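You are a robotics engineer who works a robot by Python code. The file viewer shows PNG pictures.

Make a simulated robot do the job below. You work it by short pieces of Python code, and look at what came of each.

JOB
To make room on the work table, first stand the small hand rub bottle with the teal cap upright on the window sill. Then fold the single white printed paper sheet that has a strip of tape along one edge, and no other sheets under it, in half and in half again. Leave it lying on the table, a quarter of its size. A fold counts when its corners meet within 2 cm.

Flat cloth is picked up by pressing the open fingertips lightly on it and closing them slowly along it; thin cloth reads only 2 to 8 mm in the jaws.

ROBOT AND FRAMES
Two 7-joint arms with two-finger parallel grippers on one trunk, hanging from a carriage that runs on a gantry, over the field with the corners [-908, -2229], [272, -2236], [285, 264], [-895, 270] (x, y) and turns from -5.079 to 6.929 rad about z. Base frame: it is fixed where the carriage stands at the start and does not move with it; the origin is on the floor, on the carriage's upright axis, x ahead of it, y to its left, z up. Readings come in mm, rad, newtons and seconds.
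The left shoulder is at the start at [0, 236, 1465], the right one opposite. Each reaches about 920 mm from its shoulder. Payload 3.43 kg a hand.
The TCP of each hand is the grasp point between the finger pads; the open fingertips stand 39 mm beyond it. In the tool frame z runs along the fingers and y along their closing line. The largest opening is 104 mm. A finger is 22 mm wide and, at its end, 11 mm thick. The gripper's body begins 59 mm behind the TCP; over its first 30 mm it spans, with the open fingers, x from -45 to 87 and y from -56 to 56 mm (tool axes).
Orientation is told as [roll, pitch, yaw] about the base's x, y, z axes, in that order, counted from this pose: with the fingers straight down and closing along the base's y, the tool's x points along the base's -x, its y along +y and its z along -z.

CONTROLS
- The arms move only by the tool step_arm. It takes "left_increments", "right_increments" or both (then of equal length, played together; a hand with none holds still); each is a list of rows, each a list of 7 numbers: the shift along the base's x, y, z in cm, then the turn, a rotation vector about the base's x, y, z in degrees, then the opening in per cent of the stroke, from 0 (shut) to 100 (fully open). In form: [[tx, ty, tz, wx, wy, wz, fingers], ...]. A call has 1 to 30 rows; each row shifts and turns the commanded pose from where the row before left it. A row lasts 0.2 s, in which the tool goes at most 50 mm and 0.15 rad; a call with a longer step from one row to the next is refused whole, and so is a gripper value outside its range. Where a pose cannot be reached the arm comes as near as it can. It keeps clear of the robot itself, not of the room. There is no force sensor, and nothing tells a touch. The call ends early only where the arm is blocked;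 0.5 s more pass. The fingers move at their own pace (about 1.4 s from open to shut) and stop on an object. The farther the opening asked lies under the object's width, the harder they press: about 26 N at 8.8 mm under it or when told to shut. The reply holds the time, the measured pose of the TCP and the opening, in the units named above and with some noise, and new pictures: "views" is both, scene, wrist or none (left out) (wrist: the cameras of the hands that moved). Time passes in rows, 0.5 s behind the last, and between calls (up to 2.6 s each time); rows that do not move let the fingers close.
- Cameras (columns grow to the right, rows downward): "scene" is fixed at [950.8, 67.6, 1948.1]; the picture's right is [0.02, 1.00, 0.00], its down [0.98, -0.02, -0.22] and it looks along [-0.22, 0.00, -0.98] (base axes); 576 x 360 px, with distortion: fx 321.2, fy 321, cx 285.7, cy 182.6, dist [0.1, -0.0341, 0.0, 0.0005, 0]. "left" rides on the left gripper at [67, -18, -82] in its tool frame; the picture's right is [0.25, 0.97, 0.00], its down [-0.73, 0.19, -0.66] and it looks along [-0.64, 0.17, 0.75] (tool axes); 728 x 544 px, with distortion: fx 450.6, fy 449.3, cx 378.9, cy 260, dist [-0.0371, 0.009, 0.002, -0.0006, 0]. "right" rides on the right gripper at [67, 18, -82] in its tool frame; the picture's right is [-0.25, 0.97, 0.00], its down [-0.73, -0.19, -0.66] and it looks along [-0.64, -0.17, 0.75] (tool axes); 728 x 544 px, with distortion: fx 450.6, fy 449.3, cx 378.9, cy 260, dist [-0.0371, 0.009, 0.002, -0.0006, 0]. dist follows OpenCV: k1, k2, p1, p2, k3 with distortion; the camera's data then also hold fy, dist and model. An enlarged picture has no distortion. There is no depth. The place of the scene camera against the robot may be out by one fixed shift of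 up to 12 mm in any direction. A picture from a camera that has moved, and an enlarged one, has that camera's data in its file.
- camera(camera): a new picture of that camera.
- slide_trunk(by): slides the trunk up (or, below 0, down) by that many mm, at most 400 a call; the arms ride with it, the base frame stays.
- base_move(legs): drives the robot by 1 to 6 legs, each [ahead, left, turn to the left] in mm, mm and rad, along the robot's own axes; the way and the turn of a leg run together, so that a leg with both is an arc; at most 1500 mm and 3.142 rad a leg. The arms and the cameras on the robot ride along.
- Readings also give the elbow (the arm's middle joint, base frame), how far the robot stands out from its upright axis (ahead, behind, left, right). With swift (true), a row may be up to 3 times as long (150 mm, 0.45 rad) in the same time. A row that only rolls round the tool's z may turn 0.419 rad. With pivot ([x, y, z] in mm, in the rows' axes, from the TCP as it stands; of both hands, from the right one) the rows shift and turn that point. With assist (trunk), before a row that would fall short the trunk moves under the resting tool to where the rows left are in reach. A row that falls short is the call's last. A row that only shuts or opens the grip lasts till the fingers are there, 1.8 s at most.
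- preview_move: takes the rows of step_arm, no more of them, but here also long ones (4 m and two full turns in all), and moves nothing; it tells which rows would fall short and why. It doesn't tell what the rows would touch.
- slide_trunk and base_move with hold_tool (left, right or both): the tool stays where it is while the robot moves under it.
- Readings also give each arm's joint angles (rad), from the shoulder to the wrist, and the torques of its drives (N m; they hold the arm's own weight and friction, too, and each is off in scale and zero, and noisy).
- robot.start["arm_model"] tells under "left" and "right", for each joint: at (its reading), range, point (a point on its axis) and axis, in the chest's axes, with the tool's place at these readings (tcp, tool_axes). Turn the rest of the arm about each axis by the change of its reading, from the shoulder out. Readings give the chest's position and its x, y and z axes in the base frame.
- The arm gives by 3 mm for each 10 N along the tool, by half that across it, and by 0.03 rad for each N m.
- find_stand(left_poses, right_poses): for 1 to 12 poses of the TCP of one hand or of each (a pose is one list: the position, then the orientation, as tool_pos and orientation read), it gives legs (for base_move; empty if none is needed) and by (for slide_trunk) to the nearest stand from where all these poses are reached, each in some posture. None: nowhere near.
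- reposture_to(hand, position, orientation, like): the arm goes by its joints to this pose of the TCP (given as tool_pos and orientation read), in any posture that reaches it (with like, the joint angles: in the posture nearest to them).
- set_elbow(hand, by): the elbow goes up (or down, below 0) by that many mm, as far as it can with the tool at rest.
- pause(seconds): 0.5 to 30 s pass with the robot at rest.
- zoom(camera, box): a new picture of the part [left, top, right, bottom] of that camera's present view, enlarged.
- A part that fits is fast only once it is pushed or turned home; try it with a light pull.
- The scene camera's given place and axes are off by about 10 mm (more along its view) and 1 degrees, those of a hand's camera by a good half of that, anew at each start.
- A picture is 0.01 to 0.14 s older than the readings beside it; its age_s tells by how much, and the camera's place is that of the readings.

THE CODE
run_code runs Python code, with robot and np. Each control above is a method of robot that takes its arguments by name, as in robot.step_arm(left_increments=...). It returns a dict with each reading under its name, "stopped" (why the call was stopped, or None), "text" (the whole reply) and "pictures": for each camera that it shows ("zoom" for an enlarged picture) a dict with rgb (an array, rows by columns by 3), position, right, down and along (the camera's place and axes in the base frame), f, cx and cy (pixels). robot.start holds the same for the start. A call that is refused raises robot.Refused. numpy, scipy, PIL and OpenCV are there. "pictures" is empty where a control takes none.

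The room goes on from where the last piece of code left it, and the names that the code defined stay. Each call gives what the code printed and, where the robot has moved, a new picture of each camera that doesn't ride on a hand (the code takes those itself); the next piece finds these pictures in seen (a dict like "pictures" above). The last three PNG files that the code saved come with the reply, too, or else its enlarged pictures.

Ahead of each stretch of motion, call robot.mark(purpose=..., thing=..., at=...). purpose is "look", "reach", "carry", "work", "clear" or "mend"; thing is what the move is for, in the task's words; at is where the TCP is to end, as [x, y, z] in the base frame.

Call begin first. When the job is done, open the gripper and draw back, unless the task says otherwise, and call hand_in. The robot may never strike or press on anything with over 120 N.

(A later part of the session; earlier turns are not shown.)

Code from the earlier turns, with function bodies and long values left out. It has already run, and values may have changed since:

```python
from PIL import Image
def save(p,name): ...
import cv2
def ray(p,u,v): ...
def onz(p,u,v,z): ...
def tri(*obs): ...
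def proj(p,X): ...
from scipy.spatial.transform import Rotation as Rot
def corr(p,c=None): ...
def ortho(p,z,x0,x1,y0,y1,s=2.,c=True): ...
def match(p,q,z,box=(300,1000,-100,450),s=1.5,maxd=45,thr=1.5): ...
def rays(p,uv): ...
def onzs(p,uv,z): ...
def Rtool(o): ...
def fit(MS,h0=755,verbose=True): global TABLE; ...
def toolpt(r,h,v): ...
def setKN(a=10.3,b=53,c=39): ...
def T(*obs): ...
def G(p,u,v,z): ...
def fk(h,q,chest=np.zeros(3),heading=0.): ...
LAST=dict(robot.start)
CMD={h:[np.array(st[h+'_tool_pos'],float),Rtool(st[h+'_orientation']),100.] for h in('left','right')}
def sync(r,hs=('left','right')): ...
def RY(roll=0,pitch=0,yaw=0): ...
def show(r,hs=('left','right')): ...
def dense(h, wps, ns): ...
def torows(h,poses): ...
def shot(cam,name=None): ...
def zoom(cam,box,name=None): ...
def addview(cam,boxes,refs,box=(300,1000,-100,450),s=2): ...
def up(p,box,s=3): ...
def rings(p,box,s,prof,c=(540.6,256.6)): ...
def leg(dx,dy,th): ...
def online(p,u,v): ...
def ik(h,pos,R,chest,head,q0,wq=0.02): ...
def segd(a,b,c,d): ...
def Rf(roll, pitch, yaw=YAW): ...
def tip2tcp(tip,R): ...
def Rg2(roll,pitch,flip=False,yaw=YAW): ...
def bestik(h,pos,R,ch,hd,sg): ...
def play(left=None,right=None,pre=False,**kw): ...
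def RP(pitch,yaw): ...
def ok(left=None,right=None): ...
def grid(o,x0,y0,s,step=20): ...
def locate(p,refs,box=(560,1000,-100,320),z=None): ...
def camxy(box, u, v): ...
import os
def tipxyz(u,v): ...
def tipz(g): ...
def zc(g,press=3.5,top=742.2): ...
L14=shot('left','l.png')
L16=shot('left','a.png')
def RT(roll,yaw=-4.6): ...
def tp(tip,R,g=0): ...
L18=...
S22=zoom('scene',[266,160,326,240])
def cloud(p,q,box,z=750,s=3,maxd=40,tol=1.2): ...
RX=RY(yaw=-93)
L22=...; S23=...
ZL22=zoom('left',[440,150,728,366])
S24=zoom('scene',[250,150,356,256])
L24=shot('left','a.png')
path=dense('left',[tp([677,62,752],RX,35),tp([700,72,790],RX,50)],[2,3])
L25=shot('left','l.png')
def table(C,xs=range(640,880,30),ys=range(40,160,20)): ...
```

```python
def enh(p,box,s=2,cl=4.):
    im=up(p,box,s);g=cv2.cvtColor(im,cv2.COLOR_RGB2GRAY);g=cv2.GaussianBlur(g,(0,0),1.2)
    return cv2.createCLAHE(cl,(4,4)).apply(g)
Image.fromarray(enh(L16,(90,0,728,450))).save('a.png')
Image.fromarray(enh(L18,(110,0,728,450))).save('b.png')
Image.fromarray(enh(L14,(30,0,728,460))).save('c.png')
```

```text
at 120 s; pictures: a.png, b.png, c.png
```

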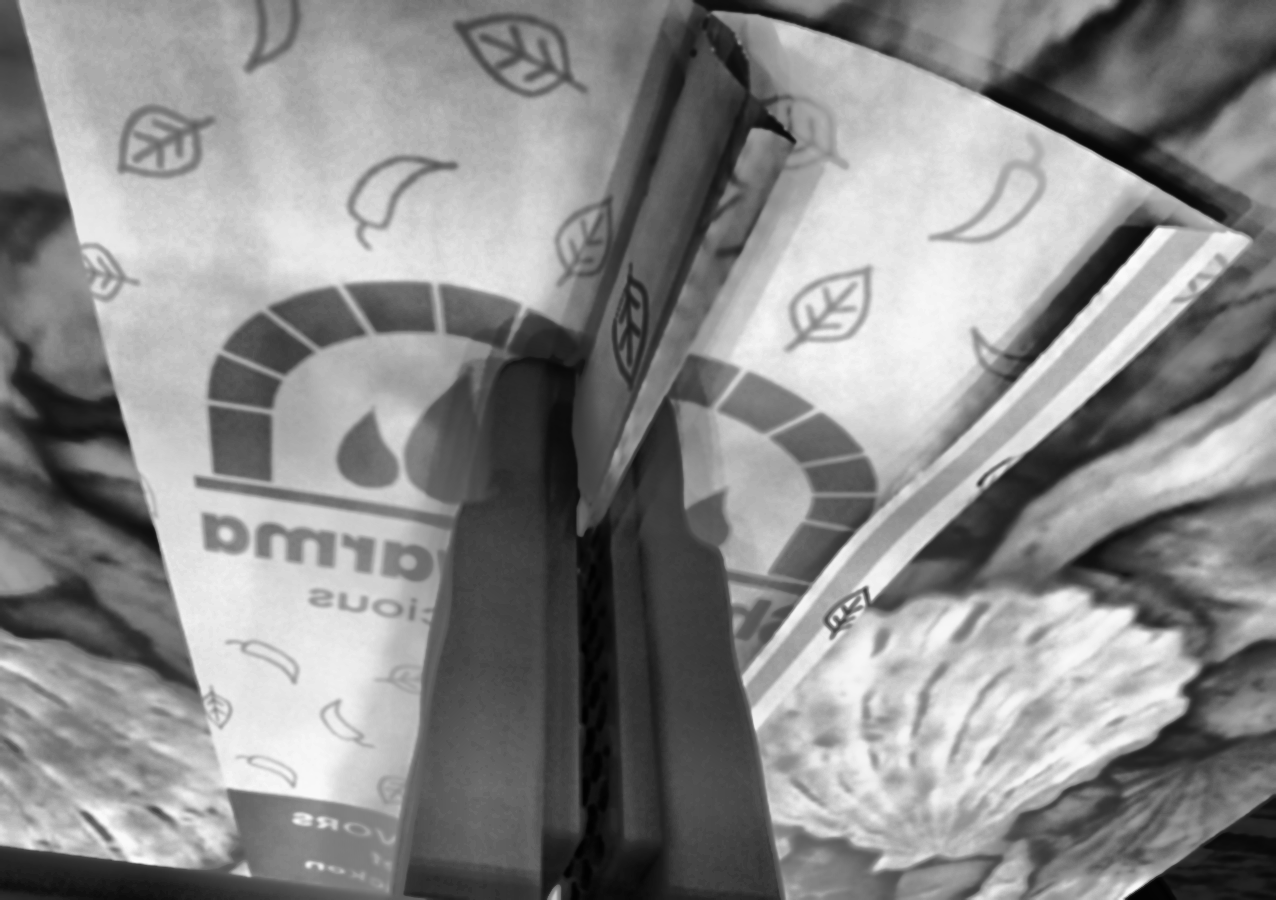

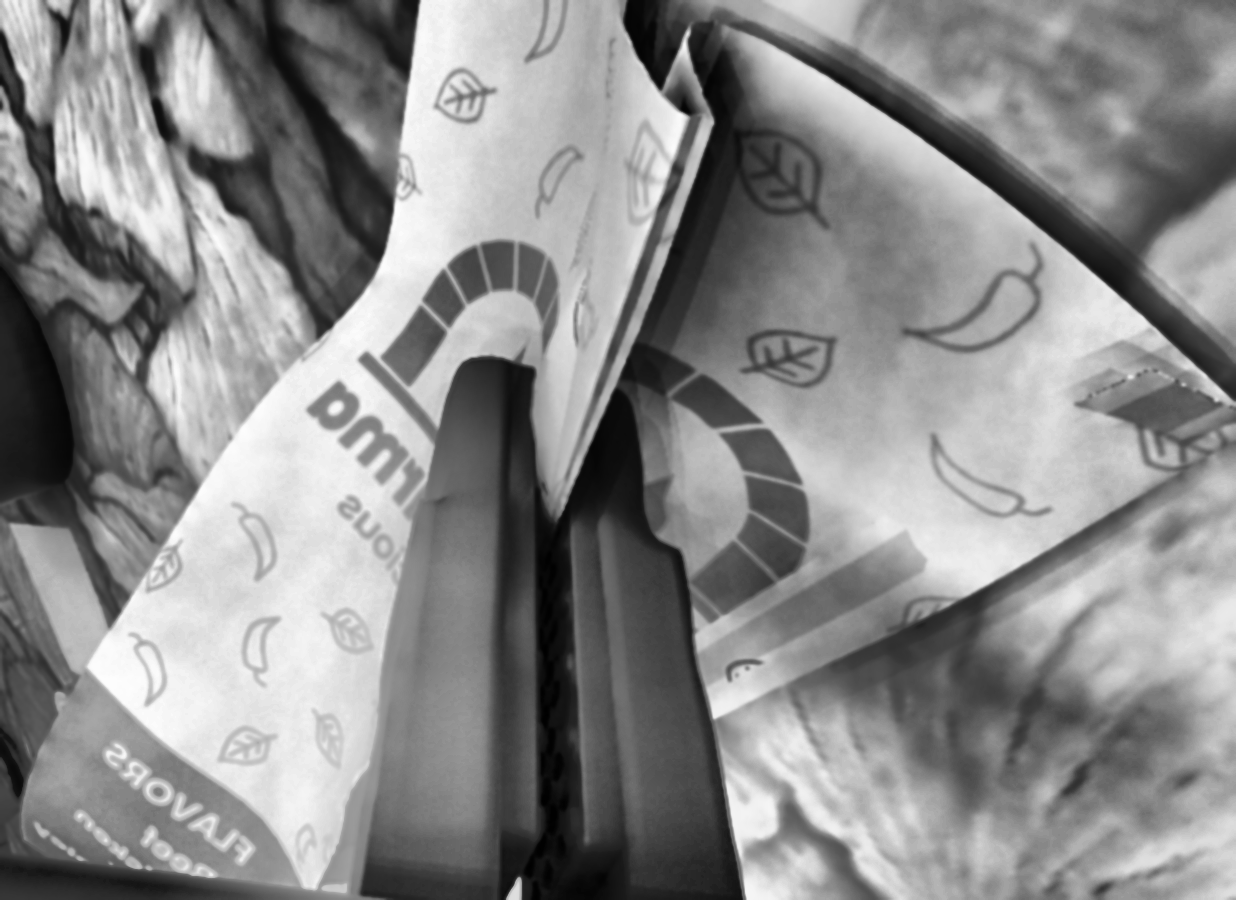

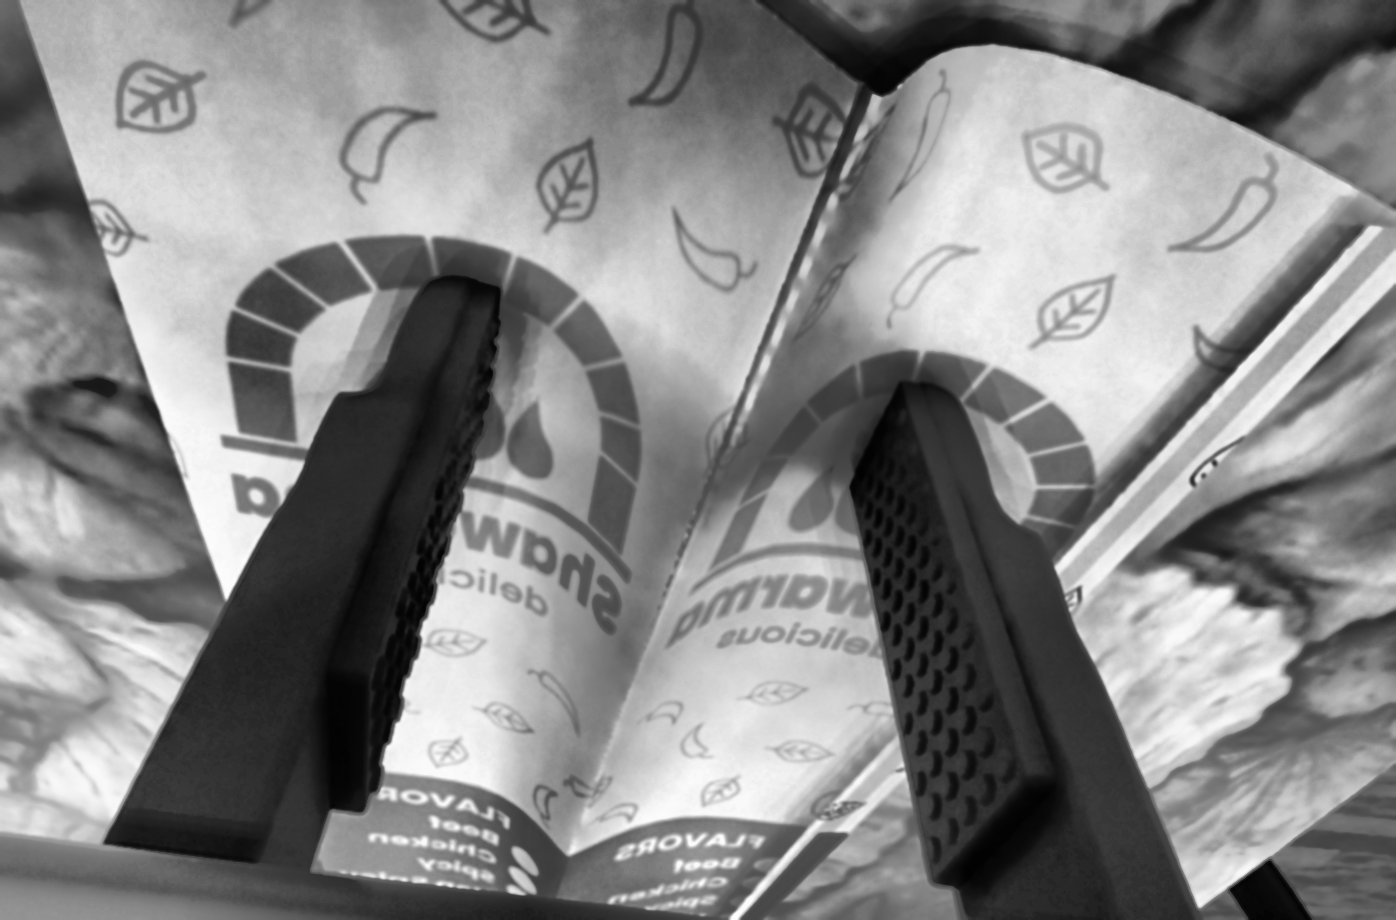

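```python
print(sorted(os.listdir('pics'))[-60:])
```

```text
['151_left.json', '151_left.png', '153_left.json', '153_left.png', '154_zoom.json', '154_zoom.png', '155_scene.json', '155_scene.png', '158_left.json', '158_left.png', '159_zoom.json', '159_zoom.png', '160_scene.json', '160_scene.png', '163_left.json', '163_left.png', '164_zoom.json', '164_zoom.png', '165_scene.json', '165_scene.png', '168_left.json', '168_left.png', '169_zoom.json', '169_zoom.png', '170_scene.json', '170_scene.png', '173_left.json', '173_left.png', '174_zoom.json', '174_zoom.png', '175_scene.json', '175_scene.png', '176_zoom.json', '176_zoom.png', '177_zoom.json', '177_zoom.png', '178_zoom.json', '178_zoom.png', '181_left.json', '181_left.png', '182_zoom.json', '182_zoom.png', '183_scene.json', '183_scene.png', '184_zoom.json', '184_zoom.png', '186_left.json', '186_left.png', '187_zoom.json', '187_zoom.png', '188_scene.json', '188_scene.png', '190_left.json', '190_left.png', '192_left.json', '192_left.png', '193_zoom.json', '193_zoom.png', '194_scene.json', '194_scene.png']
at 120 s; pictures: none, as the robot has not moved
```

```python
print([f for f in sorted(os.listdir('pics')) if f.endswith('png') and '130'<f<'152'])
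def ld(n): return np.array(Image.open('pics/'+n).convert('RGB'))
fs=[f for f in sorted(os.listdir('pics')) if f.endswith('zoom.png') and '135'<f<'152']
Image.fromarray(np.hstack([cv2.resize(ld(f),(160,120)) for f in fs])).save('a.png');print(fs)
try:
    import matplotlib;print('mpl')
except Exception as e: print(e)
```

```text
['130_left.png', '132_left.png', '133_zoom.png', '134_zoom.png', '135_scene.png', '137_left.png', '138_zoom.png', '139_scene.png', '140_zoom.png', '141_zoom.png', '142_zoom.png', '144_left.png', '145_zoom.png', '146_scene.png', '147_zoom.png', '148_zoom.png', '149_zoom.png', '151_left.png']
['138_zoom.png', '140_zoom.png', '141_zoom.png', '142_zoom.png', '145_zoom.png', '147_zoom.png', '148_zoom.png', '149_zoom.png']
No module named 'matplotlib'
at 120 s; pictures: a.png
```

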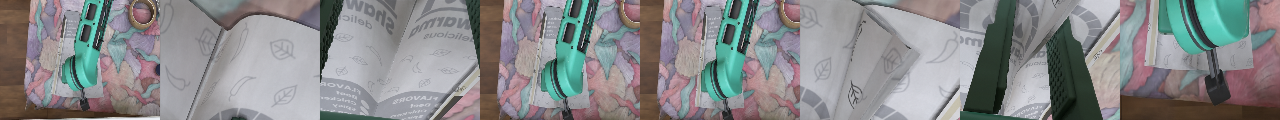

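```python
from scipy.ndimage import gaussian_filter, gaussian_filter1d
def trace(im,pts,sign,hw=7,sig=1.0):
    g=gaussian_filter(im.astype(float).mean(2),sig);gy=np.gradient(g,axis=0)*sign
    pts=np.array(pts);xs=np.arange(pts[0,0],pts[-1,0]);y0=np.interp(xs,pts[:,0],pts[:,1]);ys=[]
    for x,y in zip(xs,y0):
        a=max(int(y)-hw,1);c=gy[a:min(int(y)+hw+1,im.shape[0]-1),x];k=a+int(np.argmax(c));k=min(max(k,2),im.shape[0]-3)
        w=np.clip(gy[k-2:k+3,x],0,None)**2;ys.append((w*np.arange(k-2,k+3)).sum()/max(w.sum(),1e-9))
    return xs,np.array(ys)
def plot(curves,W=1456,H=300,yr=(-50,50),xs=2):
    im=np.full((H,W,3),255,np.uint8)
    for v in range(yr[0],yr[1],10): y=int(H-(v-yr[0])/(yr[1]-yr[0])*H);cv2.line(im,(0,y),(W,y),(220,220,220),1)
    for x,y in curves:
        cv2.polylines(im,[np.c_[x*xs,H-(y-yr[0])/(yr[1]-yr[0])*H].astype(np.int32)],False,(200,0,0),1)
    return im
ang=lambda x,y,s=2.5:(x,np.degrees(np.arctan(gaussian_filter1d(y,s,order=1))))
i1=ld('140_zoom.png');i2=ld('141_zoom.png')
c1=trace(i1,[(312,137),(360,95),(405,72),(460,66),(560,87),(727,141)],1);c2=trace(i1,[(135,2),(280,120)],1)
c3=trace(i2,[(25,352),(100,358),(150,372),(200,405),(262,463)],-1);c4=trace(i2,[(268,464),(340,430),(420,412),(480,413),(570,424)],-1)
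Image.fromarray(np.vstack([cv2.resize(i1[:200],None,fx=2,fy=2,interpolation=cv2.INTER_CUBIC),plot([ang(*c1),ang(*c2)])])).save('a.png')
Image.fromarray(np.vstack([cv2.resize(i2[330:530],None,fx=2,fy=2,interpolation=cv2.INTER_CUBIC),plot([ang(*c3),ang(*c4)])])).save('b.png')
```

```text
at 120 s; pictures: a.png, b.png
```

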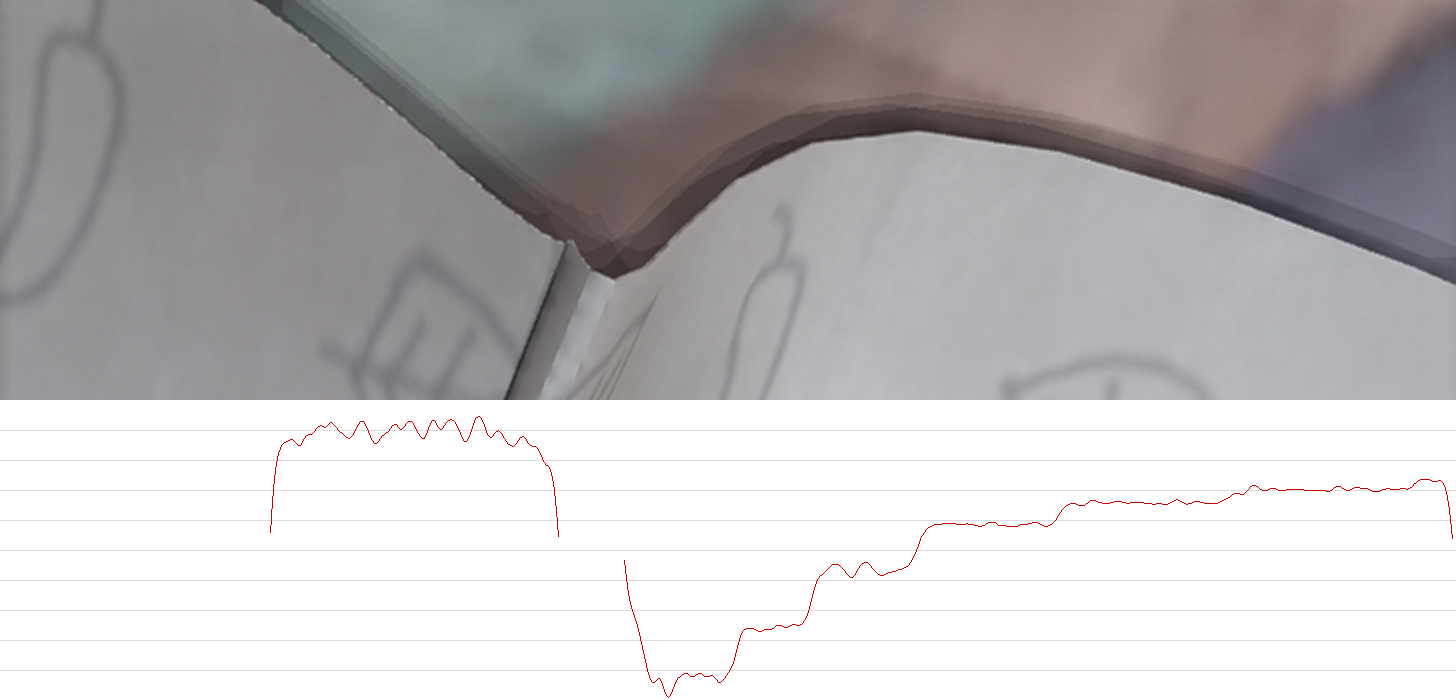

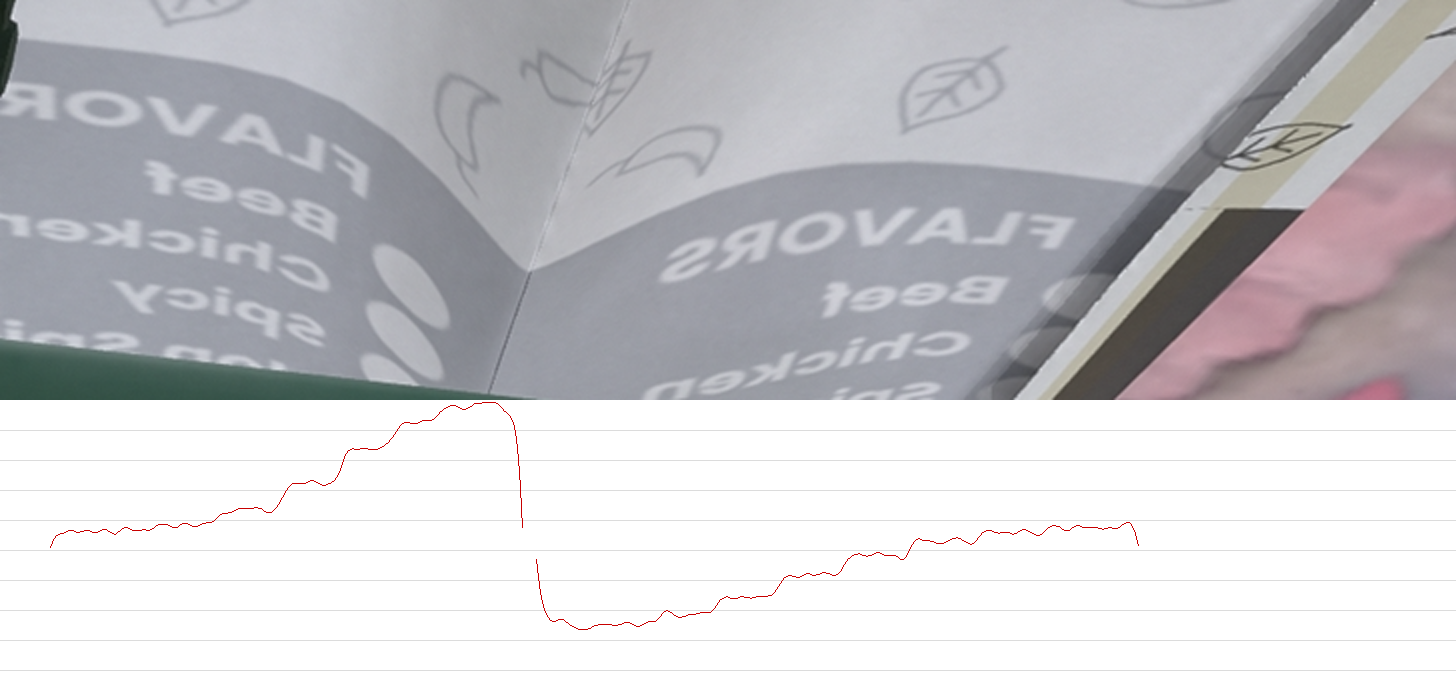

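```python
R2=RY(yaw=-80.5)
robot.mark(purpose='reach',thing='taped paper sheet',at=[774,72,776])
path=dense('left',[tp([765,72,775],RY(yaw=-82),88),tp([774.5,70,752],R2,88),tp([774.5,70,744],R2,88)],[4,2,2])
r=play(left=path)
L26=shot('left','l.png');S26=zoom('scene',[250,150,356,256],'b.png')
Image.fromarray(grid(ortho(L26,744,640,900,0,180,s=3),640,0,3)).save('o.png')
```

```text
t 121.7 stopped None base [270.9, 75.1, -0.513] chest [269.6, 76.3, 1266.2]
left [772.5, 72.4, 781.0] [  0.3   0.1 -80.2] w 91.5 elbow [439.9, 253.0, 991.4] q [ 0.02 -0.32  0.83  1.17  2.44  2.07  1.53] tau [-1.16, 10.54, 14.37, 11.56, 0.19, 0.07, -0.15]
at 122 s; pictures: scene, l.png, b.png, o.png
```

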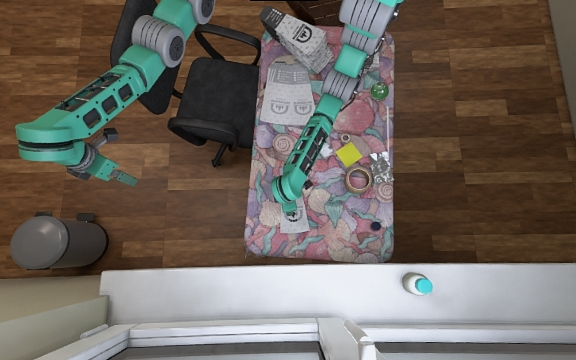

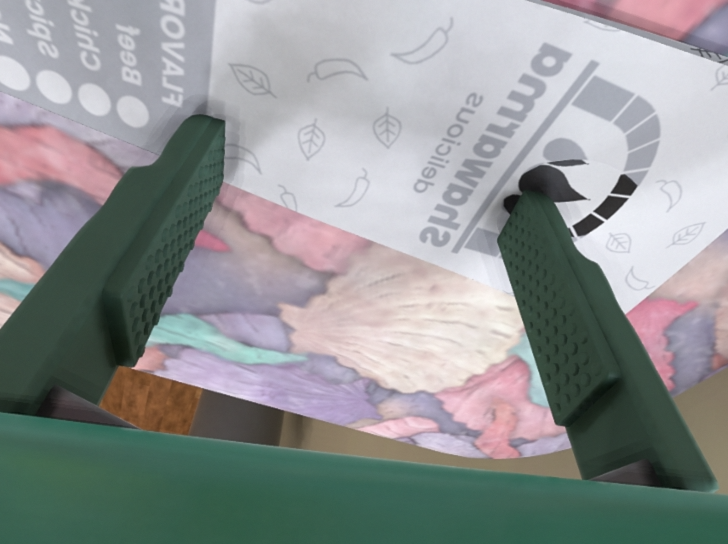

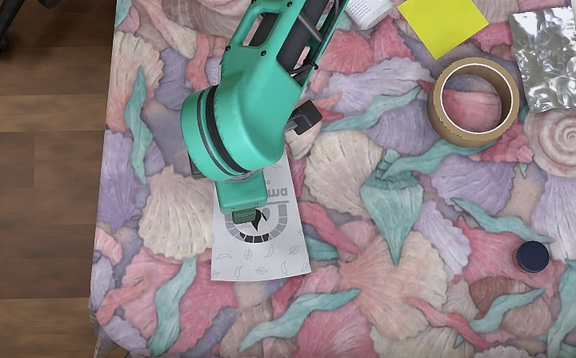

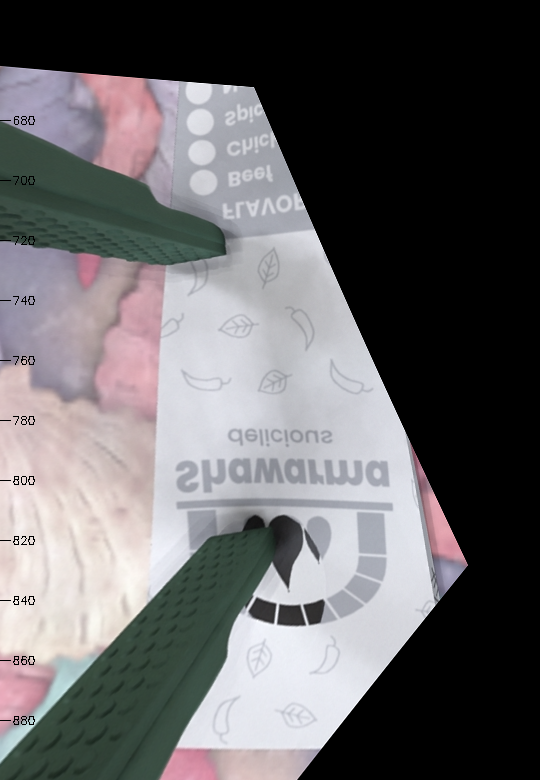

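```python
robot.mark(purpose='work',thing='taped paper sheet',at=[775,70,770])
PX=[775.5,69.5]
path=[([*PX,zc(88,1)],R2,88),([*PX,zc(88,4.5)],R2,88)]+[([*PX,zc(g,4.5)],R2,g) for g in (84,80,76,72)]
r=play(left=path)
L27=shot('left','l.png');S27=zoom('scene',[266,160,326,240],'b.png');ZL27=zoom('left',[200,0,560,300],'a.png')
```

```text
t 124.2 stopped None base [270.9, 75.1, -0.513] chest [270.0, 76.3, 1266.2]
left [775.7, 70.4, 775.2] [  0.6  -0.2 -80.1] w 74.8 elbow [440.5, 252.4, 989.6] q [ 0.02 -0.3   0.82  1.16  2.45  2.05  1.55] tau [-0.61, 7.06, 11.11, 9.55, 0.05, 0.0, -0.18]
at 124 s; pictures: scene, l.png, b.png, a.png
```

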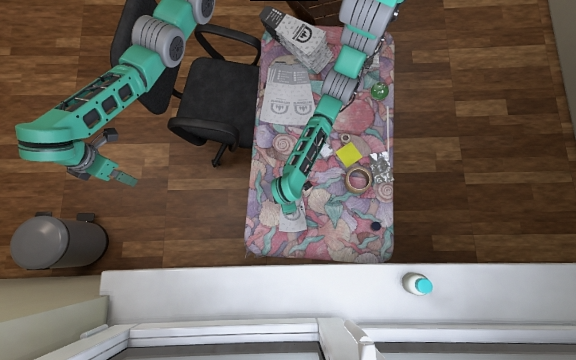

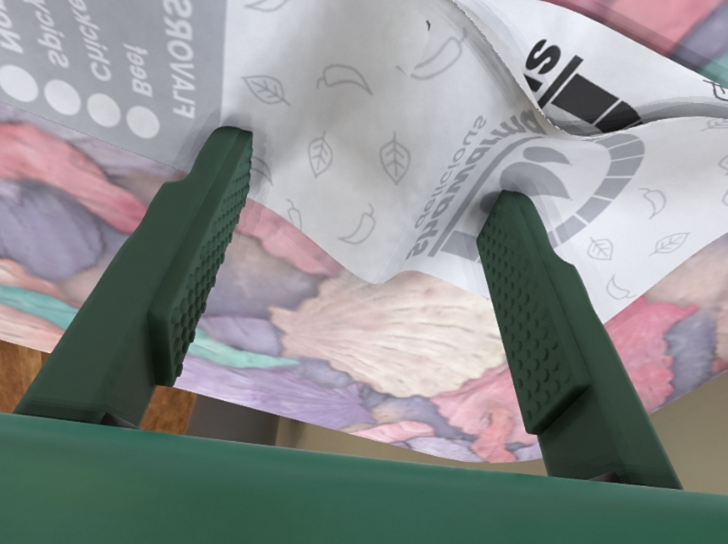

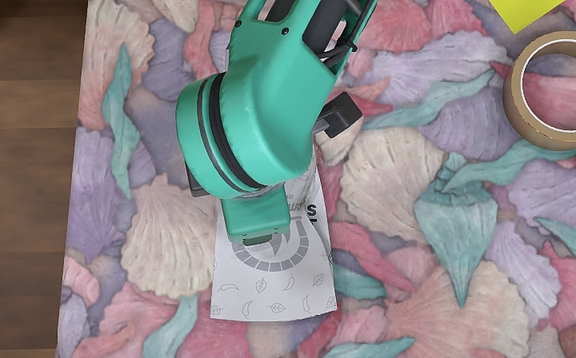

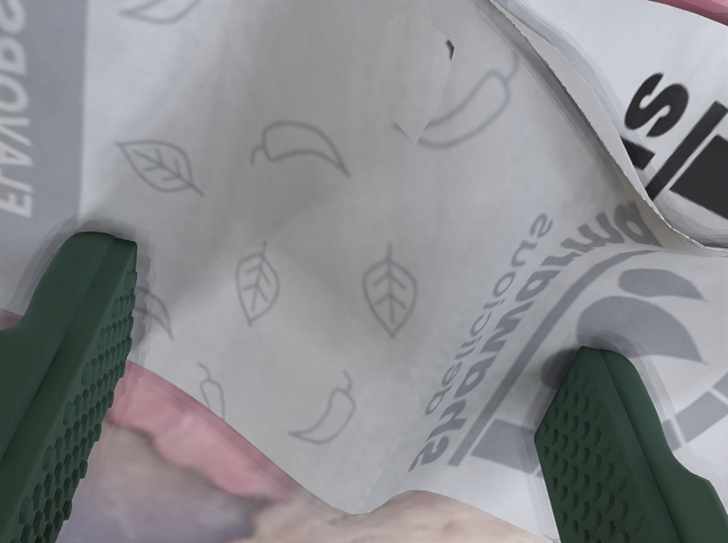

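```python
a=zoom('left',[440,0,728,216],'a.png');b_=zoom('left',[240,170,490,330],'b.png');c=zoom('left',[200,0,480,210],'c.png')
```

```text
at 124 s; pictures: a.png, b.png, c.png
```

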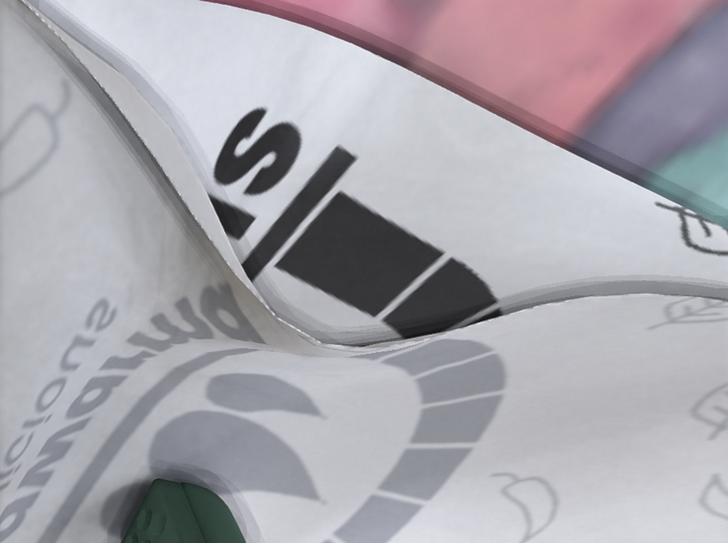

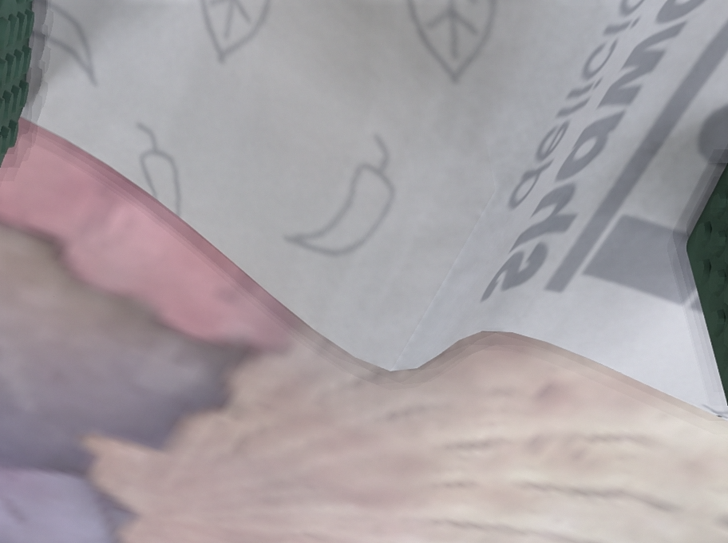

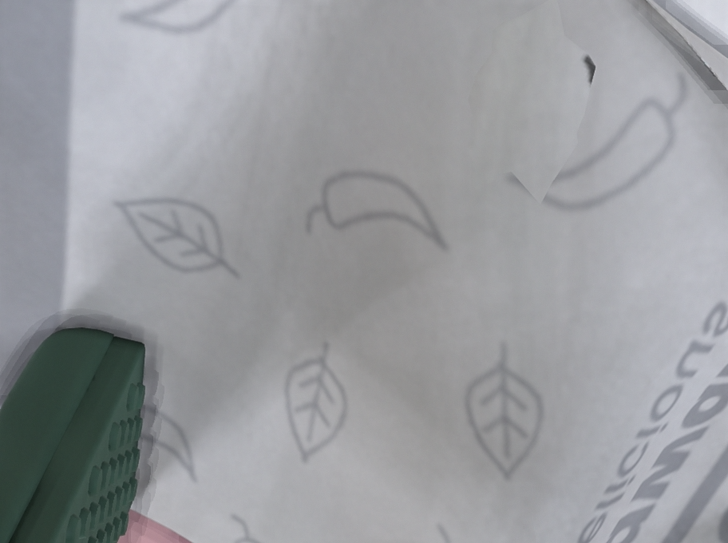

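```python
robot.mark(purpose='mend',thing='taped paper sheet',at=[765,100,825])
path=[([*PX,zc(g,3.0)],R2,g) for g in (76,80,84,88)]+[([*PX,zc(88,2.0)],R2,88),([*PX,zc(88,0)],R2,88)]
sv=list(CMD['left']);CMD['left']=list(path[-1])
path+=dense('left',[tp([773,74,762],RY(yaw=-84),88),tp([762,112,790],RX,88)],[2,3]);CMD['left']=sv
r=play(left=path)
L28=shot('left','l.png');S28=zoom('scene',[266,160,326,240],'b.png')
Image.fromarray(grid(ortho(L28,744,620,910,0,180,s=3),620,0,3)).save('o.png')
```

```text
t 127.5 stopped None base [270.9, 75.1, -0.513] chest [269.1, 75.7, 1269.1]
left [760.1, 116.8, 825.0] [ -0.1  -0.1 -92.6] w 92.0 elbow [416.3, 270.6, 1001.5] q [ 0.1  -0.5   0.99  1.27  2.36  2.21  1.16] tau [-0.95, 8.43, 14.11, 12.06, 0.02, 0.17, -0.14]
at 128 s; pictures: scene, l.png, b.png, o.png
```

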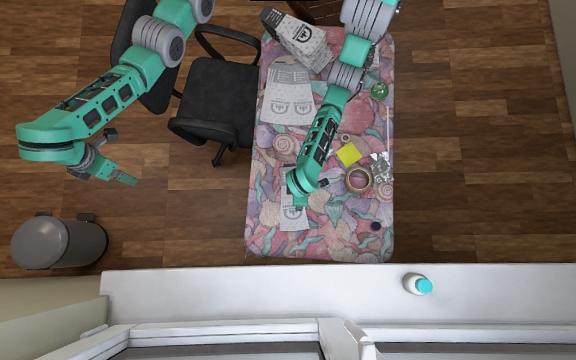

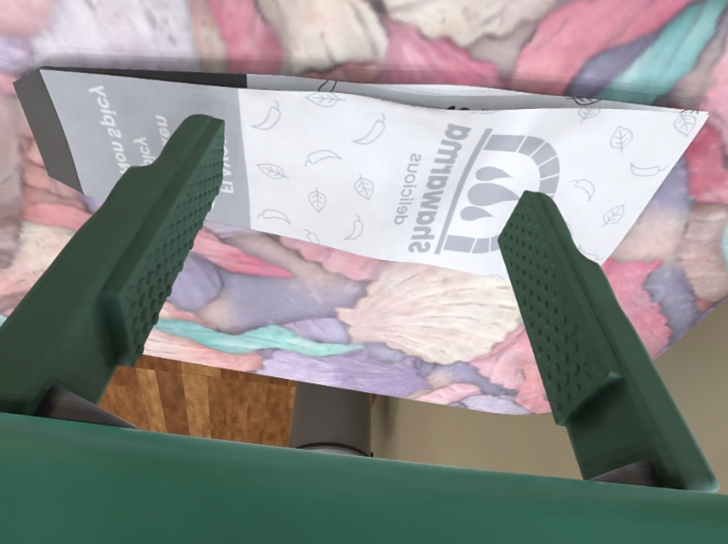

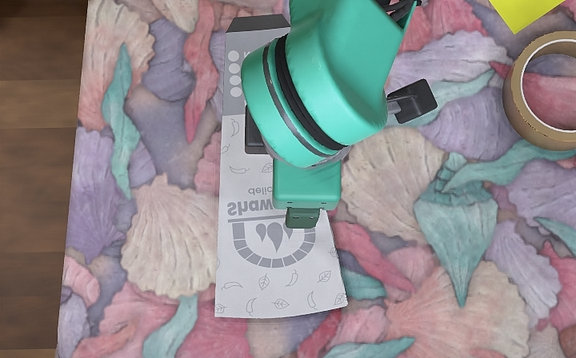

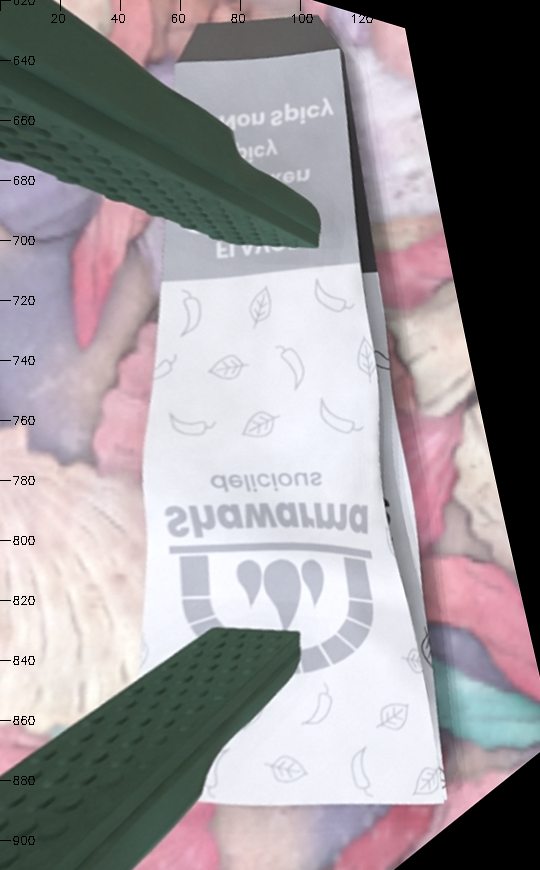

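```python
Ms=G(S28,226,33,743);Ns=G(S28,216,316,743);print(Ms,Ns,np.linalg.norm(Ms-Ns))
Image.fromarray(grid(ortho(S28,743,620,910,0,180,s=3),620,0,3)).save('o.png')
table(cloud(S28,L28,(620,900,40,165),tol=2))
a=zoom('left',[230,40,560,200],'a.png')
```

```text
[641.3  57.8 743. ] [882.1  43.5 743. ] 241.2242317844541
            50         70         90        110        130        150
655     -          -          -          -          -          -     
685  740.2( 1)     -          -          -          -          -     
715  740.2( 1)  743.9( 1)     -          -          -          -     
745  743.2( 9)  743.5( 2)     -          -       730.4( 1)  785.9( 1)
775     -       747.2( 6)  748.6(13)     -          -       740.4( 5)
805  743.0( 4)  744.1( 9)  743.7( 7)  759.0( 1)  774.7( 1)  740.7( 2)
835     -       743.1( 2)     -       749.0(13)  754.3( 3)  755.5( 2)
865     -          -       747.0(11)  747.2( 7)  752.4( 5)  753.9( 4)
at 128 s; pictures: o.png, a.png
```

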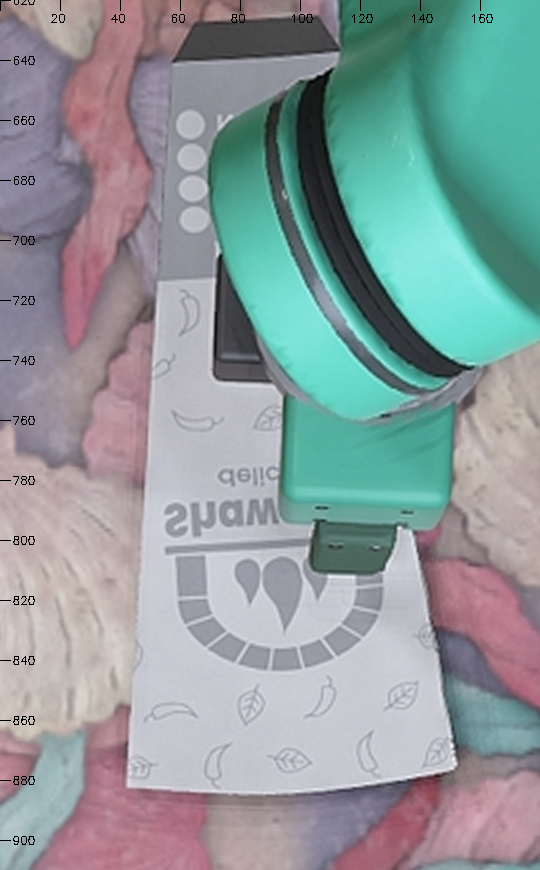

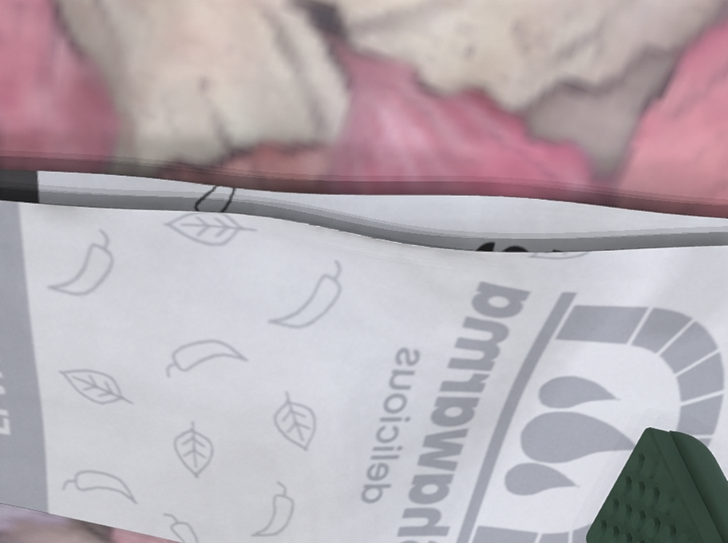

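```python
R3=RY(yaw=-93.5);PX=[759.3,99]
robot.mark(purpose='work',thing='taped paper sheet',at=[758.3,100.4,768])
path=dense('left',[tp([*PX,765],R3,60),tp([*PX,746],R3,60),tp([*PX,738],R3,60)],[3,2,2])
r=play(left=path)
L29=shot('left','a.png')
path=[([*PX,zc(g,4.5)],R3,g) for g in (56,52,48)]
r=play(left=path)
L30=shot('left','l.png');S30=zoom('scene',[266,160,326,240],'b.png')
```

```text
t 129.2 stopped None base [270.9, 75.1, -0.513] chest [269.2, 75.6, 1269.2]
left [760.2, 100.8, 774.0] [  0.1  -0.2 -93.2] w 62.3 elbow [419.0, 265.9, 987.6] q [ 0.07 -0.42  0.86  1.22  2.46  2.04  1.28] tau [0.25, 5.39, 10.17, 8.33, -0.17, -0.36, -0.22]
t 135.1 stopped None base [270.9, 75.1, -0.513] chest [269.5, 75.6, 1269.0]
left [761.5, 101.4, 771.6] [  0.4  -0.4 -93.1] w 50.1 elbow [417.8, 265.8, 989.6] q [ 0.07 -0.42  0.86  1.22  2.47  2.02  1.29] tau [-0.59, 5.78, 9.71, 8.34, 0.03, 0.05, -0.11]
at 135 s; pictures: scene, a.png, l.png, b.png
```

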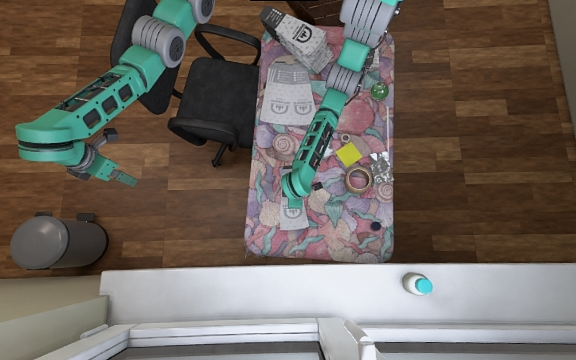

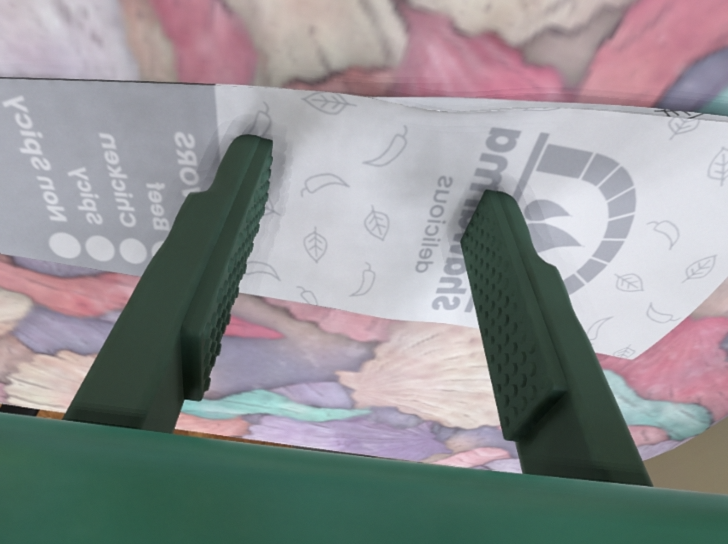

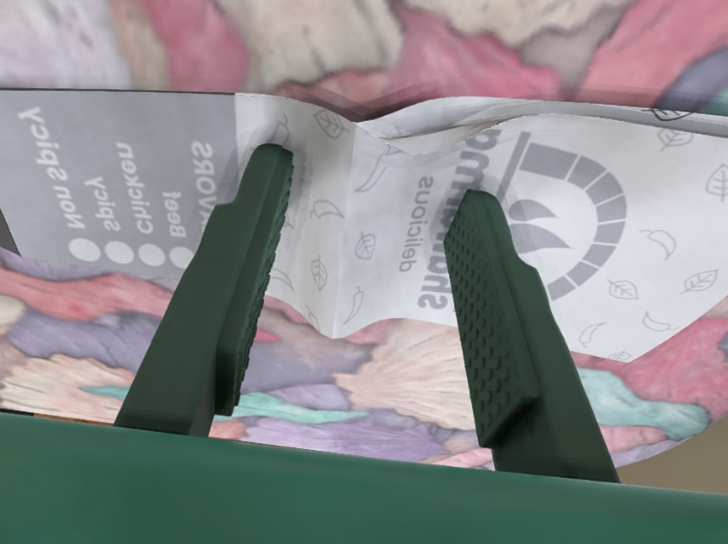

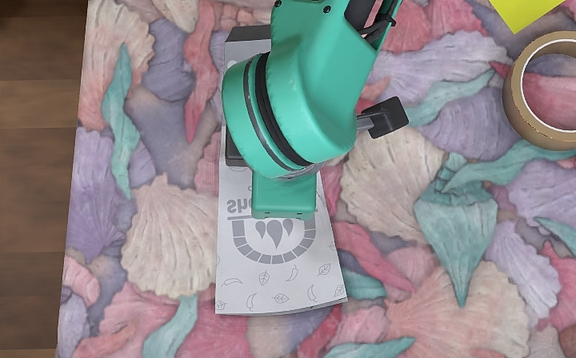

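```python
path=[([*PX,zc(g,4.0)],R3,g) for g in (43,38,33,28,23)]
r=play(left=path)
L31=shot('left','l.png');a=zoom('left',[250,80,550,380],'a.png')
```

```text
t 137.7 stopped None base [270.9, 75.1, -0.513] chest [269.9, 76.1, 1268.4]
left [759.9, 100.4, 766.7] [  0.7  -0.2 -92.9] w 23.9 elbow [416.4, 265.3, 989.7] q [ 0.06 -0.42  0.85  1.23  2.48  2.    1.3 ] tau [-0.84, 5.82, 9.3, 7.66, 0.04, 0.25, -0.29]
at 138 s; pictures: scene, l.png, a.png
```

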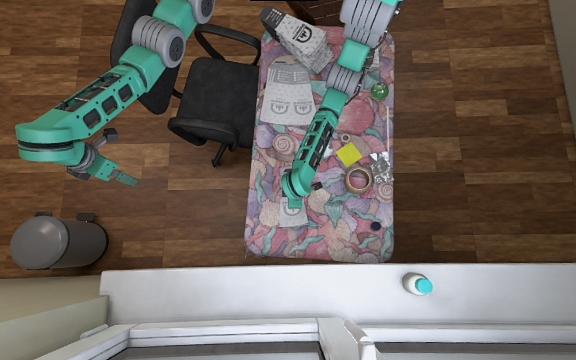

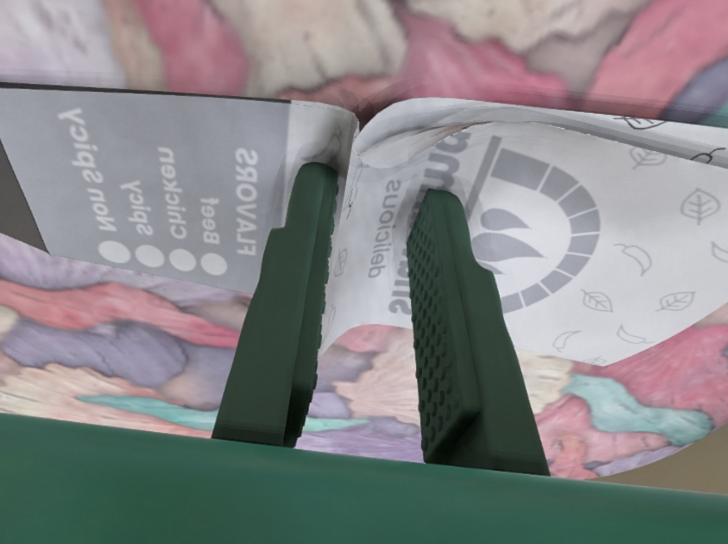

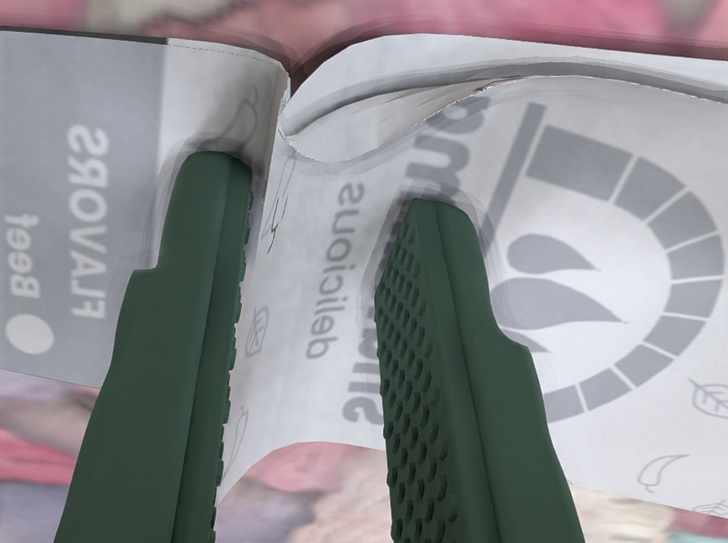

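```python
def RQ(pitch,yaw=-3.5): return Rot.from_euler('z',yaw,degrees=True).as_matrix()@Rot.from_euler('y',-pitch,degrees=True).as_matrix()@RY(yaw=-90)
z0=zc(23,3.0)
robot.mark(purpose='work',thing='taped paper sheet',at=[805,100,880])
r=play(left=[([*PX,z0],R3,0),([*PX,z0],R3,0),([*PX,z0+3],R3,0)])
L32=shot('left','a.png')
path=dense('left',[tp([760,99,775],RQ(0)),tp([768,99,835],RQ(6)),tp([795,98,866],RQ(28)),tp([820,97,866],RQ(45))],[3,4,4,3])
if r['left_grip_width']<12 and ok(left=path):
    r=play(left=path)
    L33=shot('left','l.png');S33=zoom('scene',[250,150,356,256],'b.png')
```

```text
t 138.7 stopped None base [270.9, 75.1, -0.513] chest [269.4, 76.2, 1268.2]
left [757.5, 101.0, 765.7] [  0.3  -0.2 -93.2] w 5.0 elbow [415.0, 265.7, 988.8] q [ 0.06 -0.43  0.85  1.23  2.48  2.01  1.3 ] tau [-0.96, 8.03, 12.66, 11.24, 0.2, 0.01, -0.14]
every row is in reach
t 142.2 stopped None base [270.9, 75.1, -0.513] chest [269.6, 75.4, 1267.4]
left [803.2, 99.5, 880.3] [ 45.1  -0.7 -93.4] w 3.1 elbow [334.2, 313.9, 984.8] q [-0.06 -0.69  0.72  1.76  2.39  1.3   1.77] tau [-0.79, 4.69, 12.22, 12.48, -0.42, -0.55, -0.26]
at 142 s; pictures: scene, a.png, l.png, b.png
```

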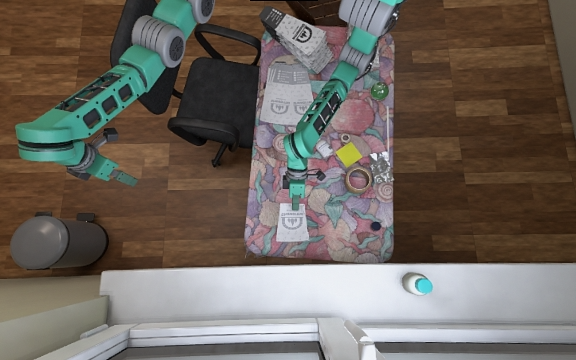

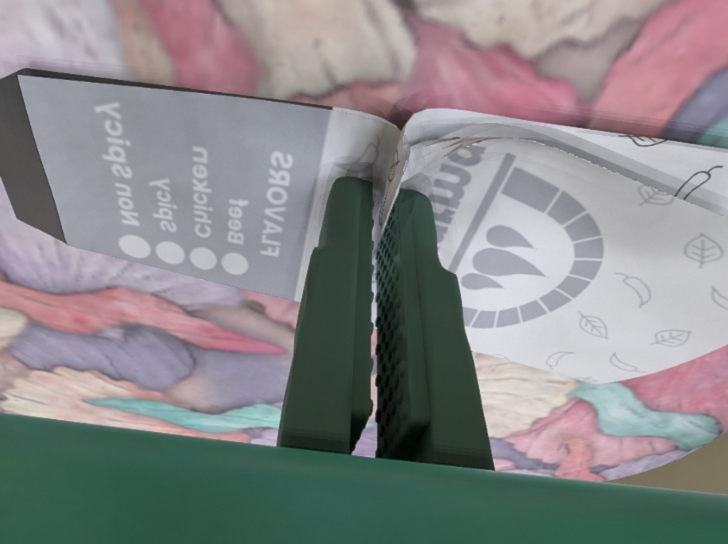

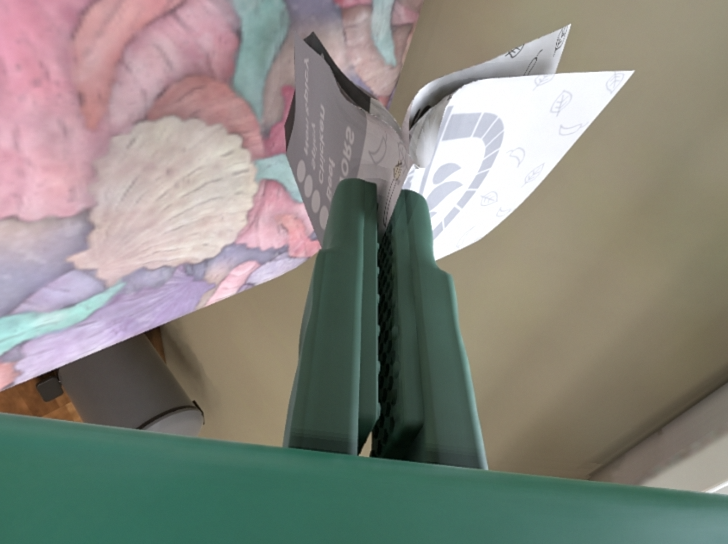

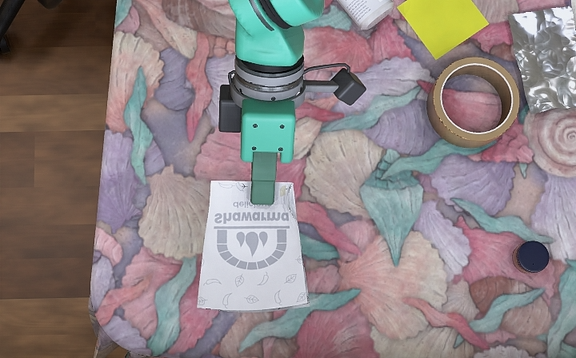

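```python
ZL33=zoom('left',[260,0,660,300],'a.png');ZS33=zoom('scene',[266,192,320,250],'b.png')
Rt=Rtool(LAST['left_orientation']);tip=toolpt(LAST,'left',[0,0,21])
print('tip',tip.round(1))
for n,a,b_ in (('C',(308,305),(633,70)),('N',(197,308),(480,243)),('ridge open end',(294,183),(409,165))):
    X,e=T((S33,*a),(L33,*b_));print(n,X,e,(Rt.T@(X-tip)).round(1))
```

```text
tip [818.   98.4 865.5]
C [924.1 138.  882.8] [1.0, 1.0] [45.6 85.8 60.7]
N [923.3  31.8 860.8] [0.2, 0.2] [-60.2  73.1  81. ]
ridge open end [805.  129.3 879.8] [1.4, 1.4] [ 29.9  -0.1 -20.9]
at 142 s; pictures: a.png, b.png
```

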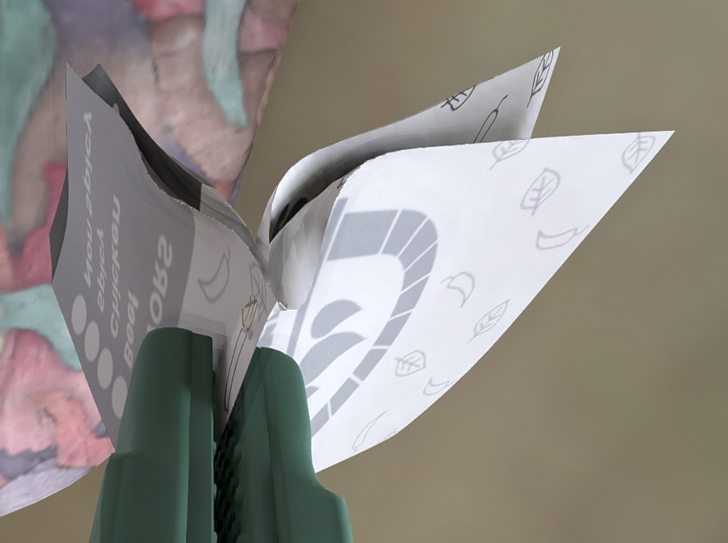

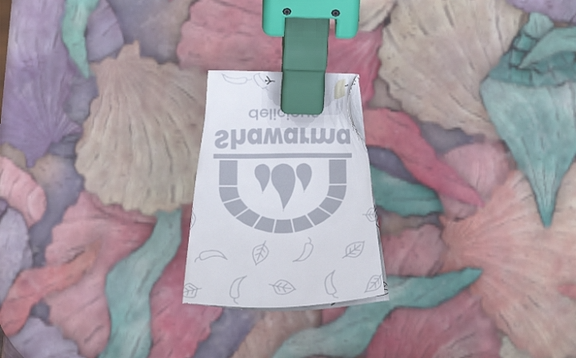

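```python
def up2(p,box,s): return up(p,box,s)
ZA33=zoom('left',[380,80,520,270]);ZB33=zoom('left',[275,20,435,260]);ZS34=zoom('scene',[278,202,312,226])
Image.fromarray(ZA33['rgb'].astype(np.uint8)).save('a.png');Image.fromarray(ZB33['rgb'].astype(np.uint8)).save('b.png');Image.fromarray(ZS34['rgb'].astype(np.uint8)).save('c.png')
pts=[('bar open end',(352,157),(344,199)),('flame big tip',(276,206),(391,318)),('flame small tip',(299,192),(384,277)),('arch top',(278,230),(411,362)),('leaf1',(353,250),(540,192)),('leaf2',(261,255),(488,320)),('leaf3',(374,288),(638,152)),('chili',(331,288),(558,239)),('C',(383,298),(674,130)),('D',(388,300),(559,47))]
for n,a,b_ in pts:
    X,e=T((ZS33,*a),(ZL33,*b_));print(n,X,e,(Rt.T@(X-tip)).round(1))
```

```text
bar open end [847.6 124.8 859.8] [0.8, 0.8] [28.1 16.  23.6]
flame big tip [876.   87.8 862.9] [5.1, 5.1] [-7.2 39.4 43.3]
flame small tip [868.2  99.9 861.4] [4.4, 4.4] [ 4.5 32.4 38.2]
arch top [886.   82.9 868.7] [1.3, 1.3] [-11.5  50.7  46.5]
leaf1 [898.5 123.1 872.6] [0.3, 0.3] [29.3 61.  50.6]
leaf2 [903.6  81.9 873.3] [8.3, 8.3] [-11.5  66.4  55.8]
leaf3 [918.9 132.6 880.5] [0.6, 0.6] [39.9 80.6 58.9]
chili [918.  110.2 875.3] [0.7, 0.7] [17.5 77.1 63.1]
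C [924.4 137.3 883.1] [0.2, 0.2] [44.9 86.2 60.7]
D [924.5 142.1 852.8] [0.2, 0.2] [50.  64.7 82. ]
at 142 s; pictures: a.png, b.png, c.png
```

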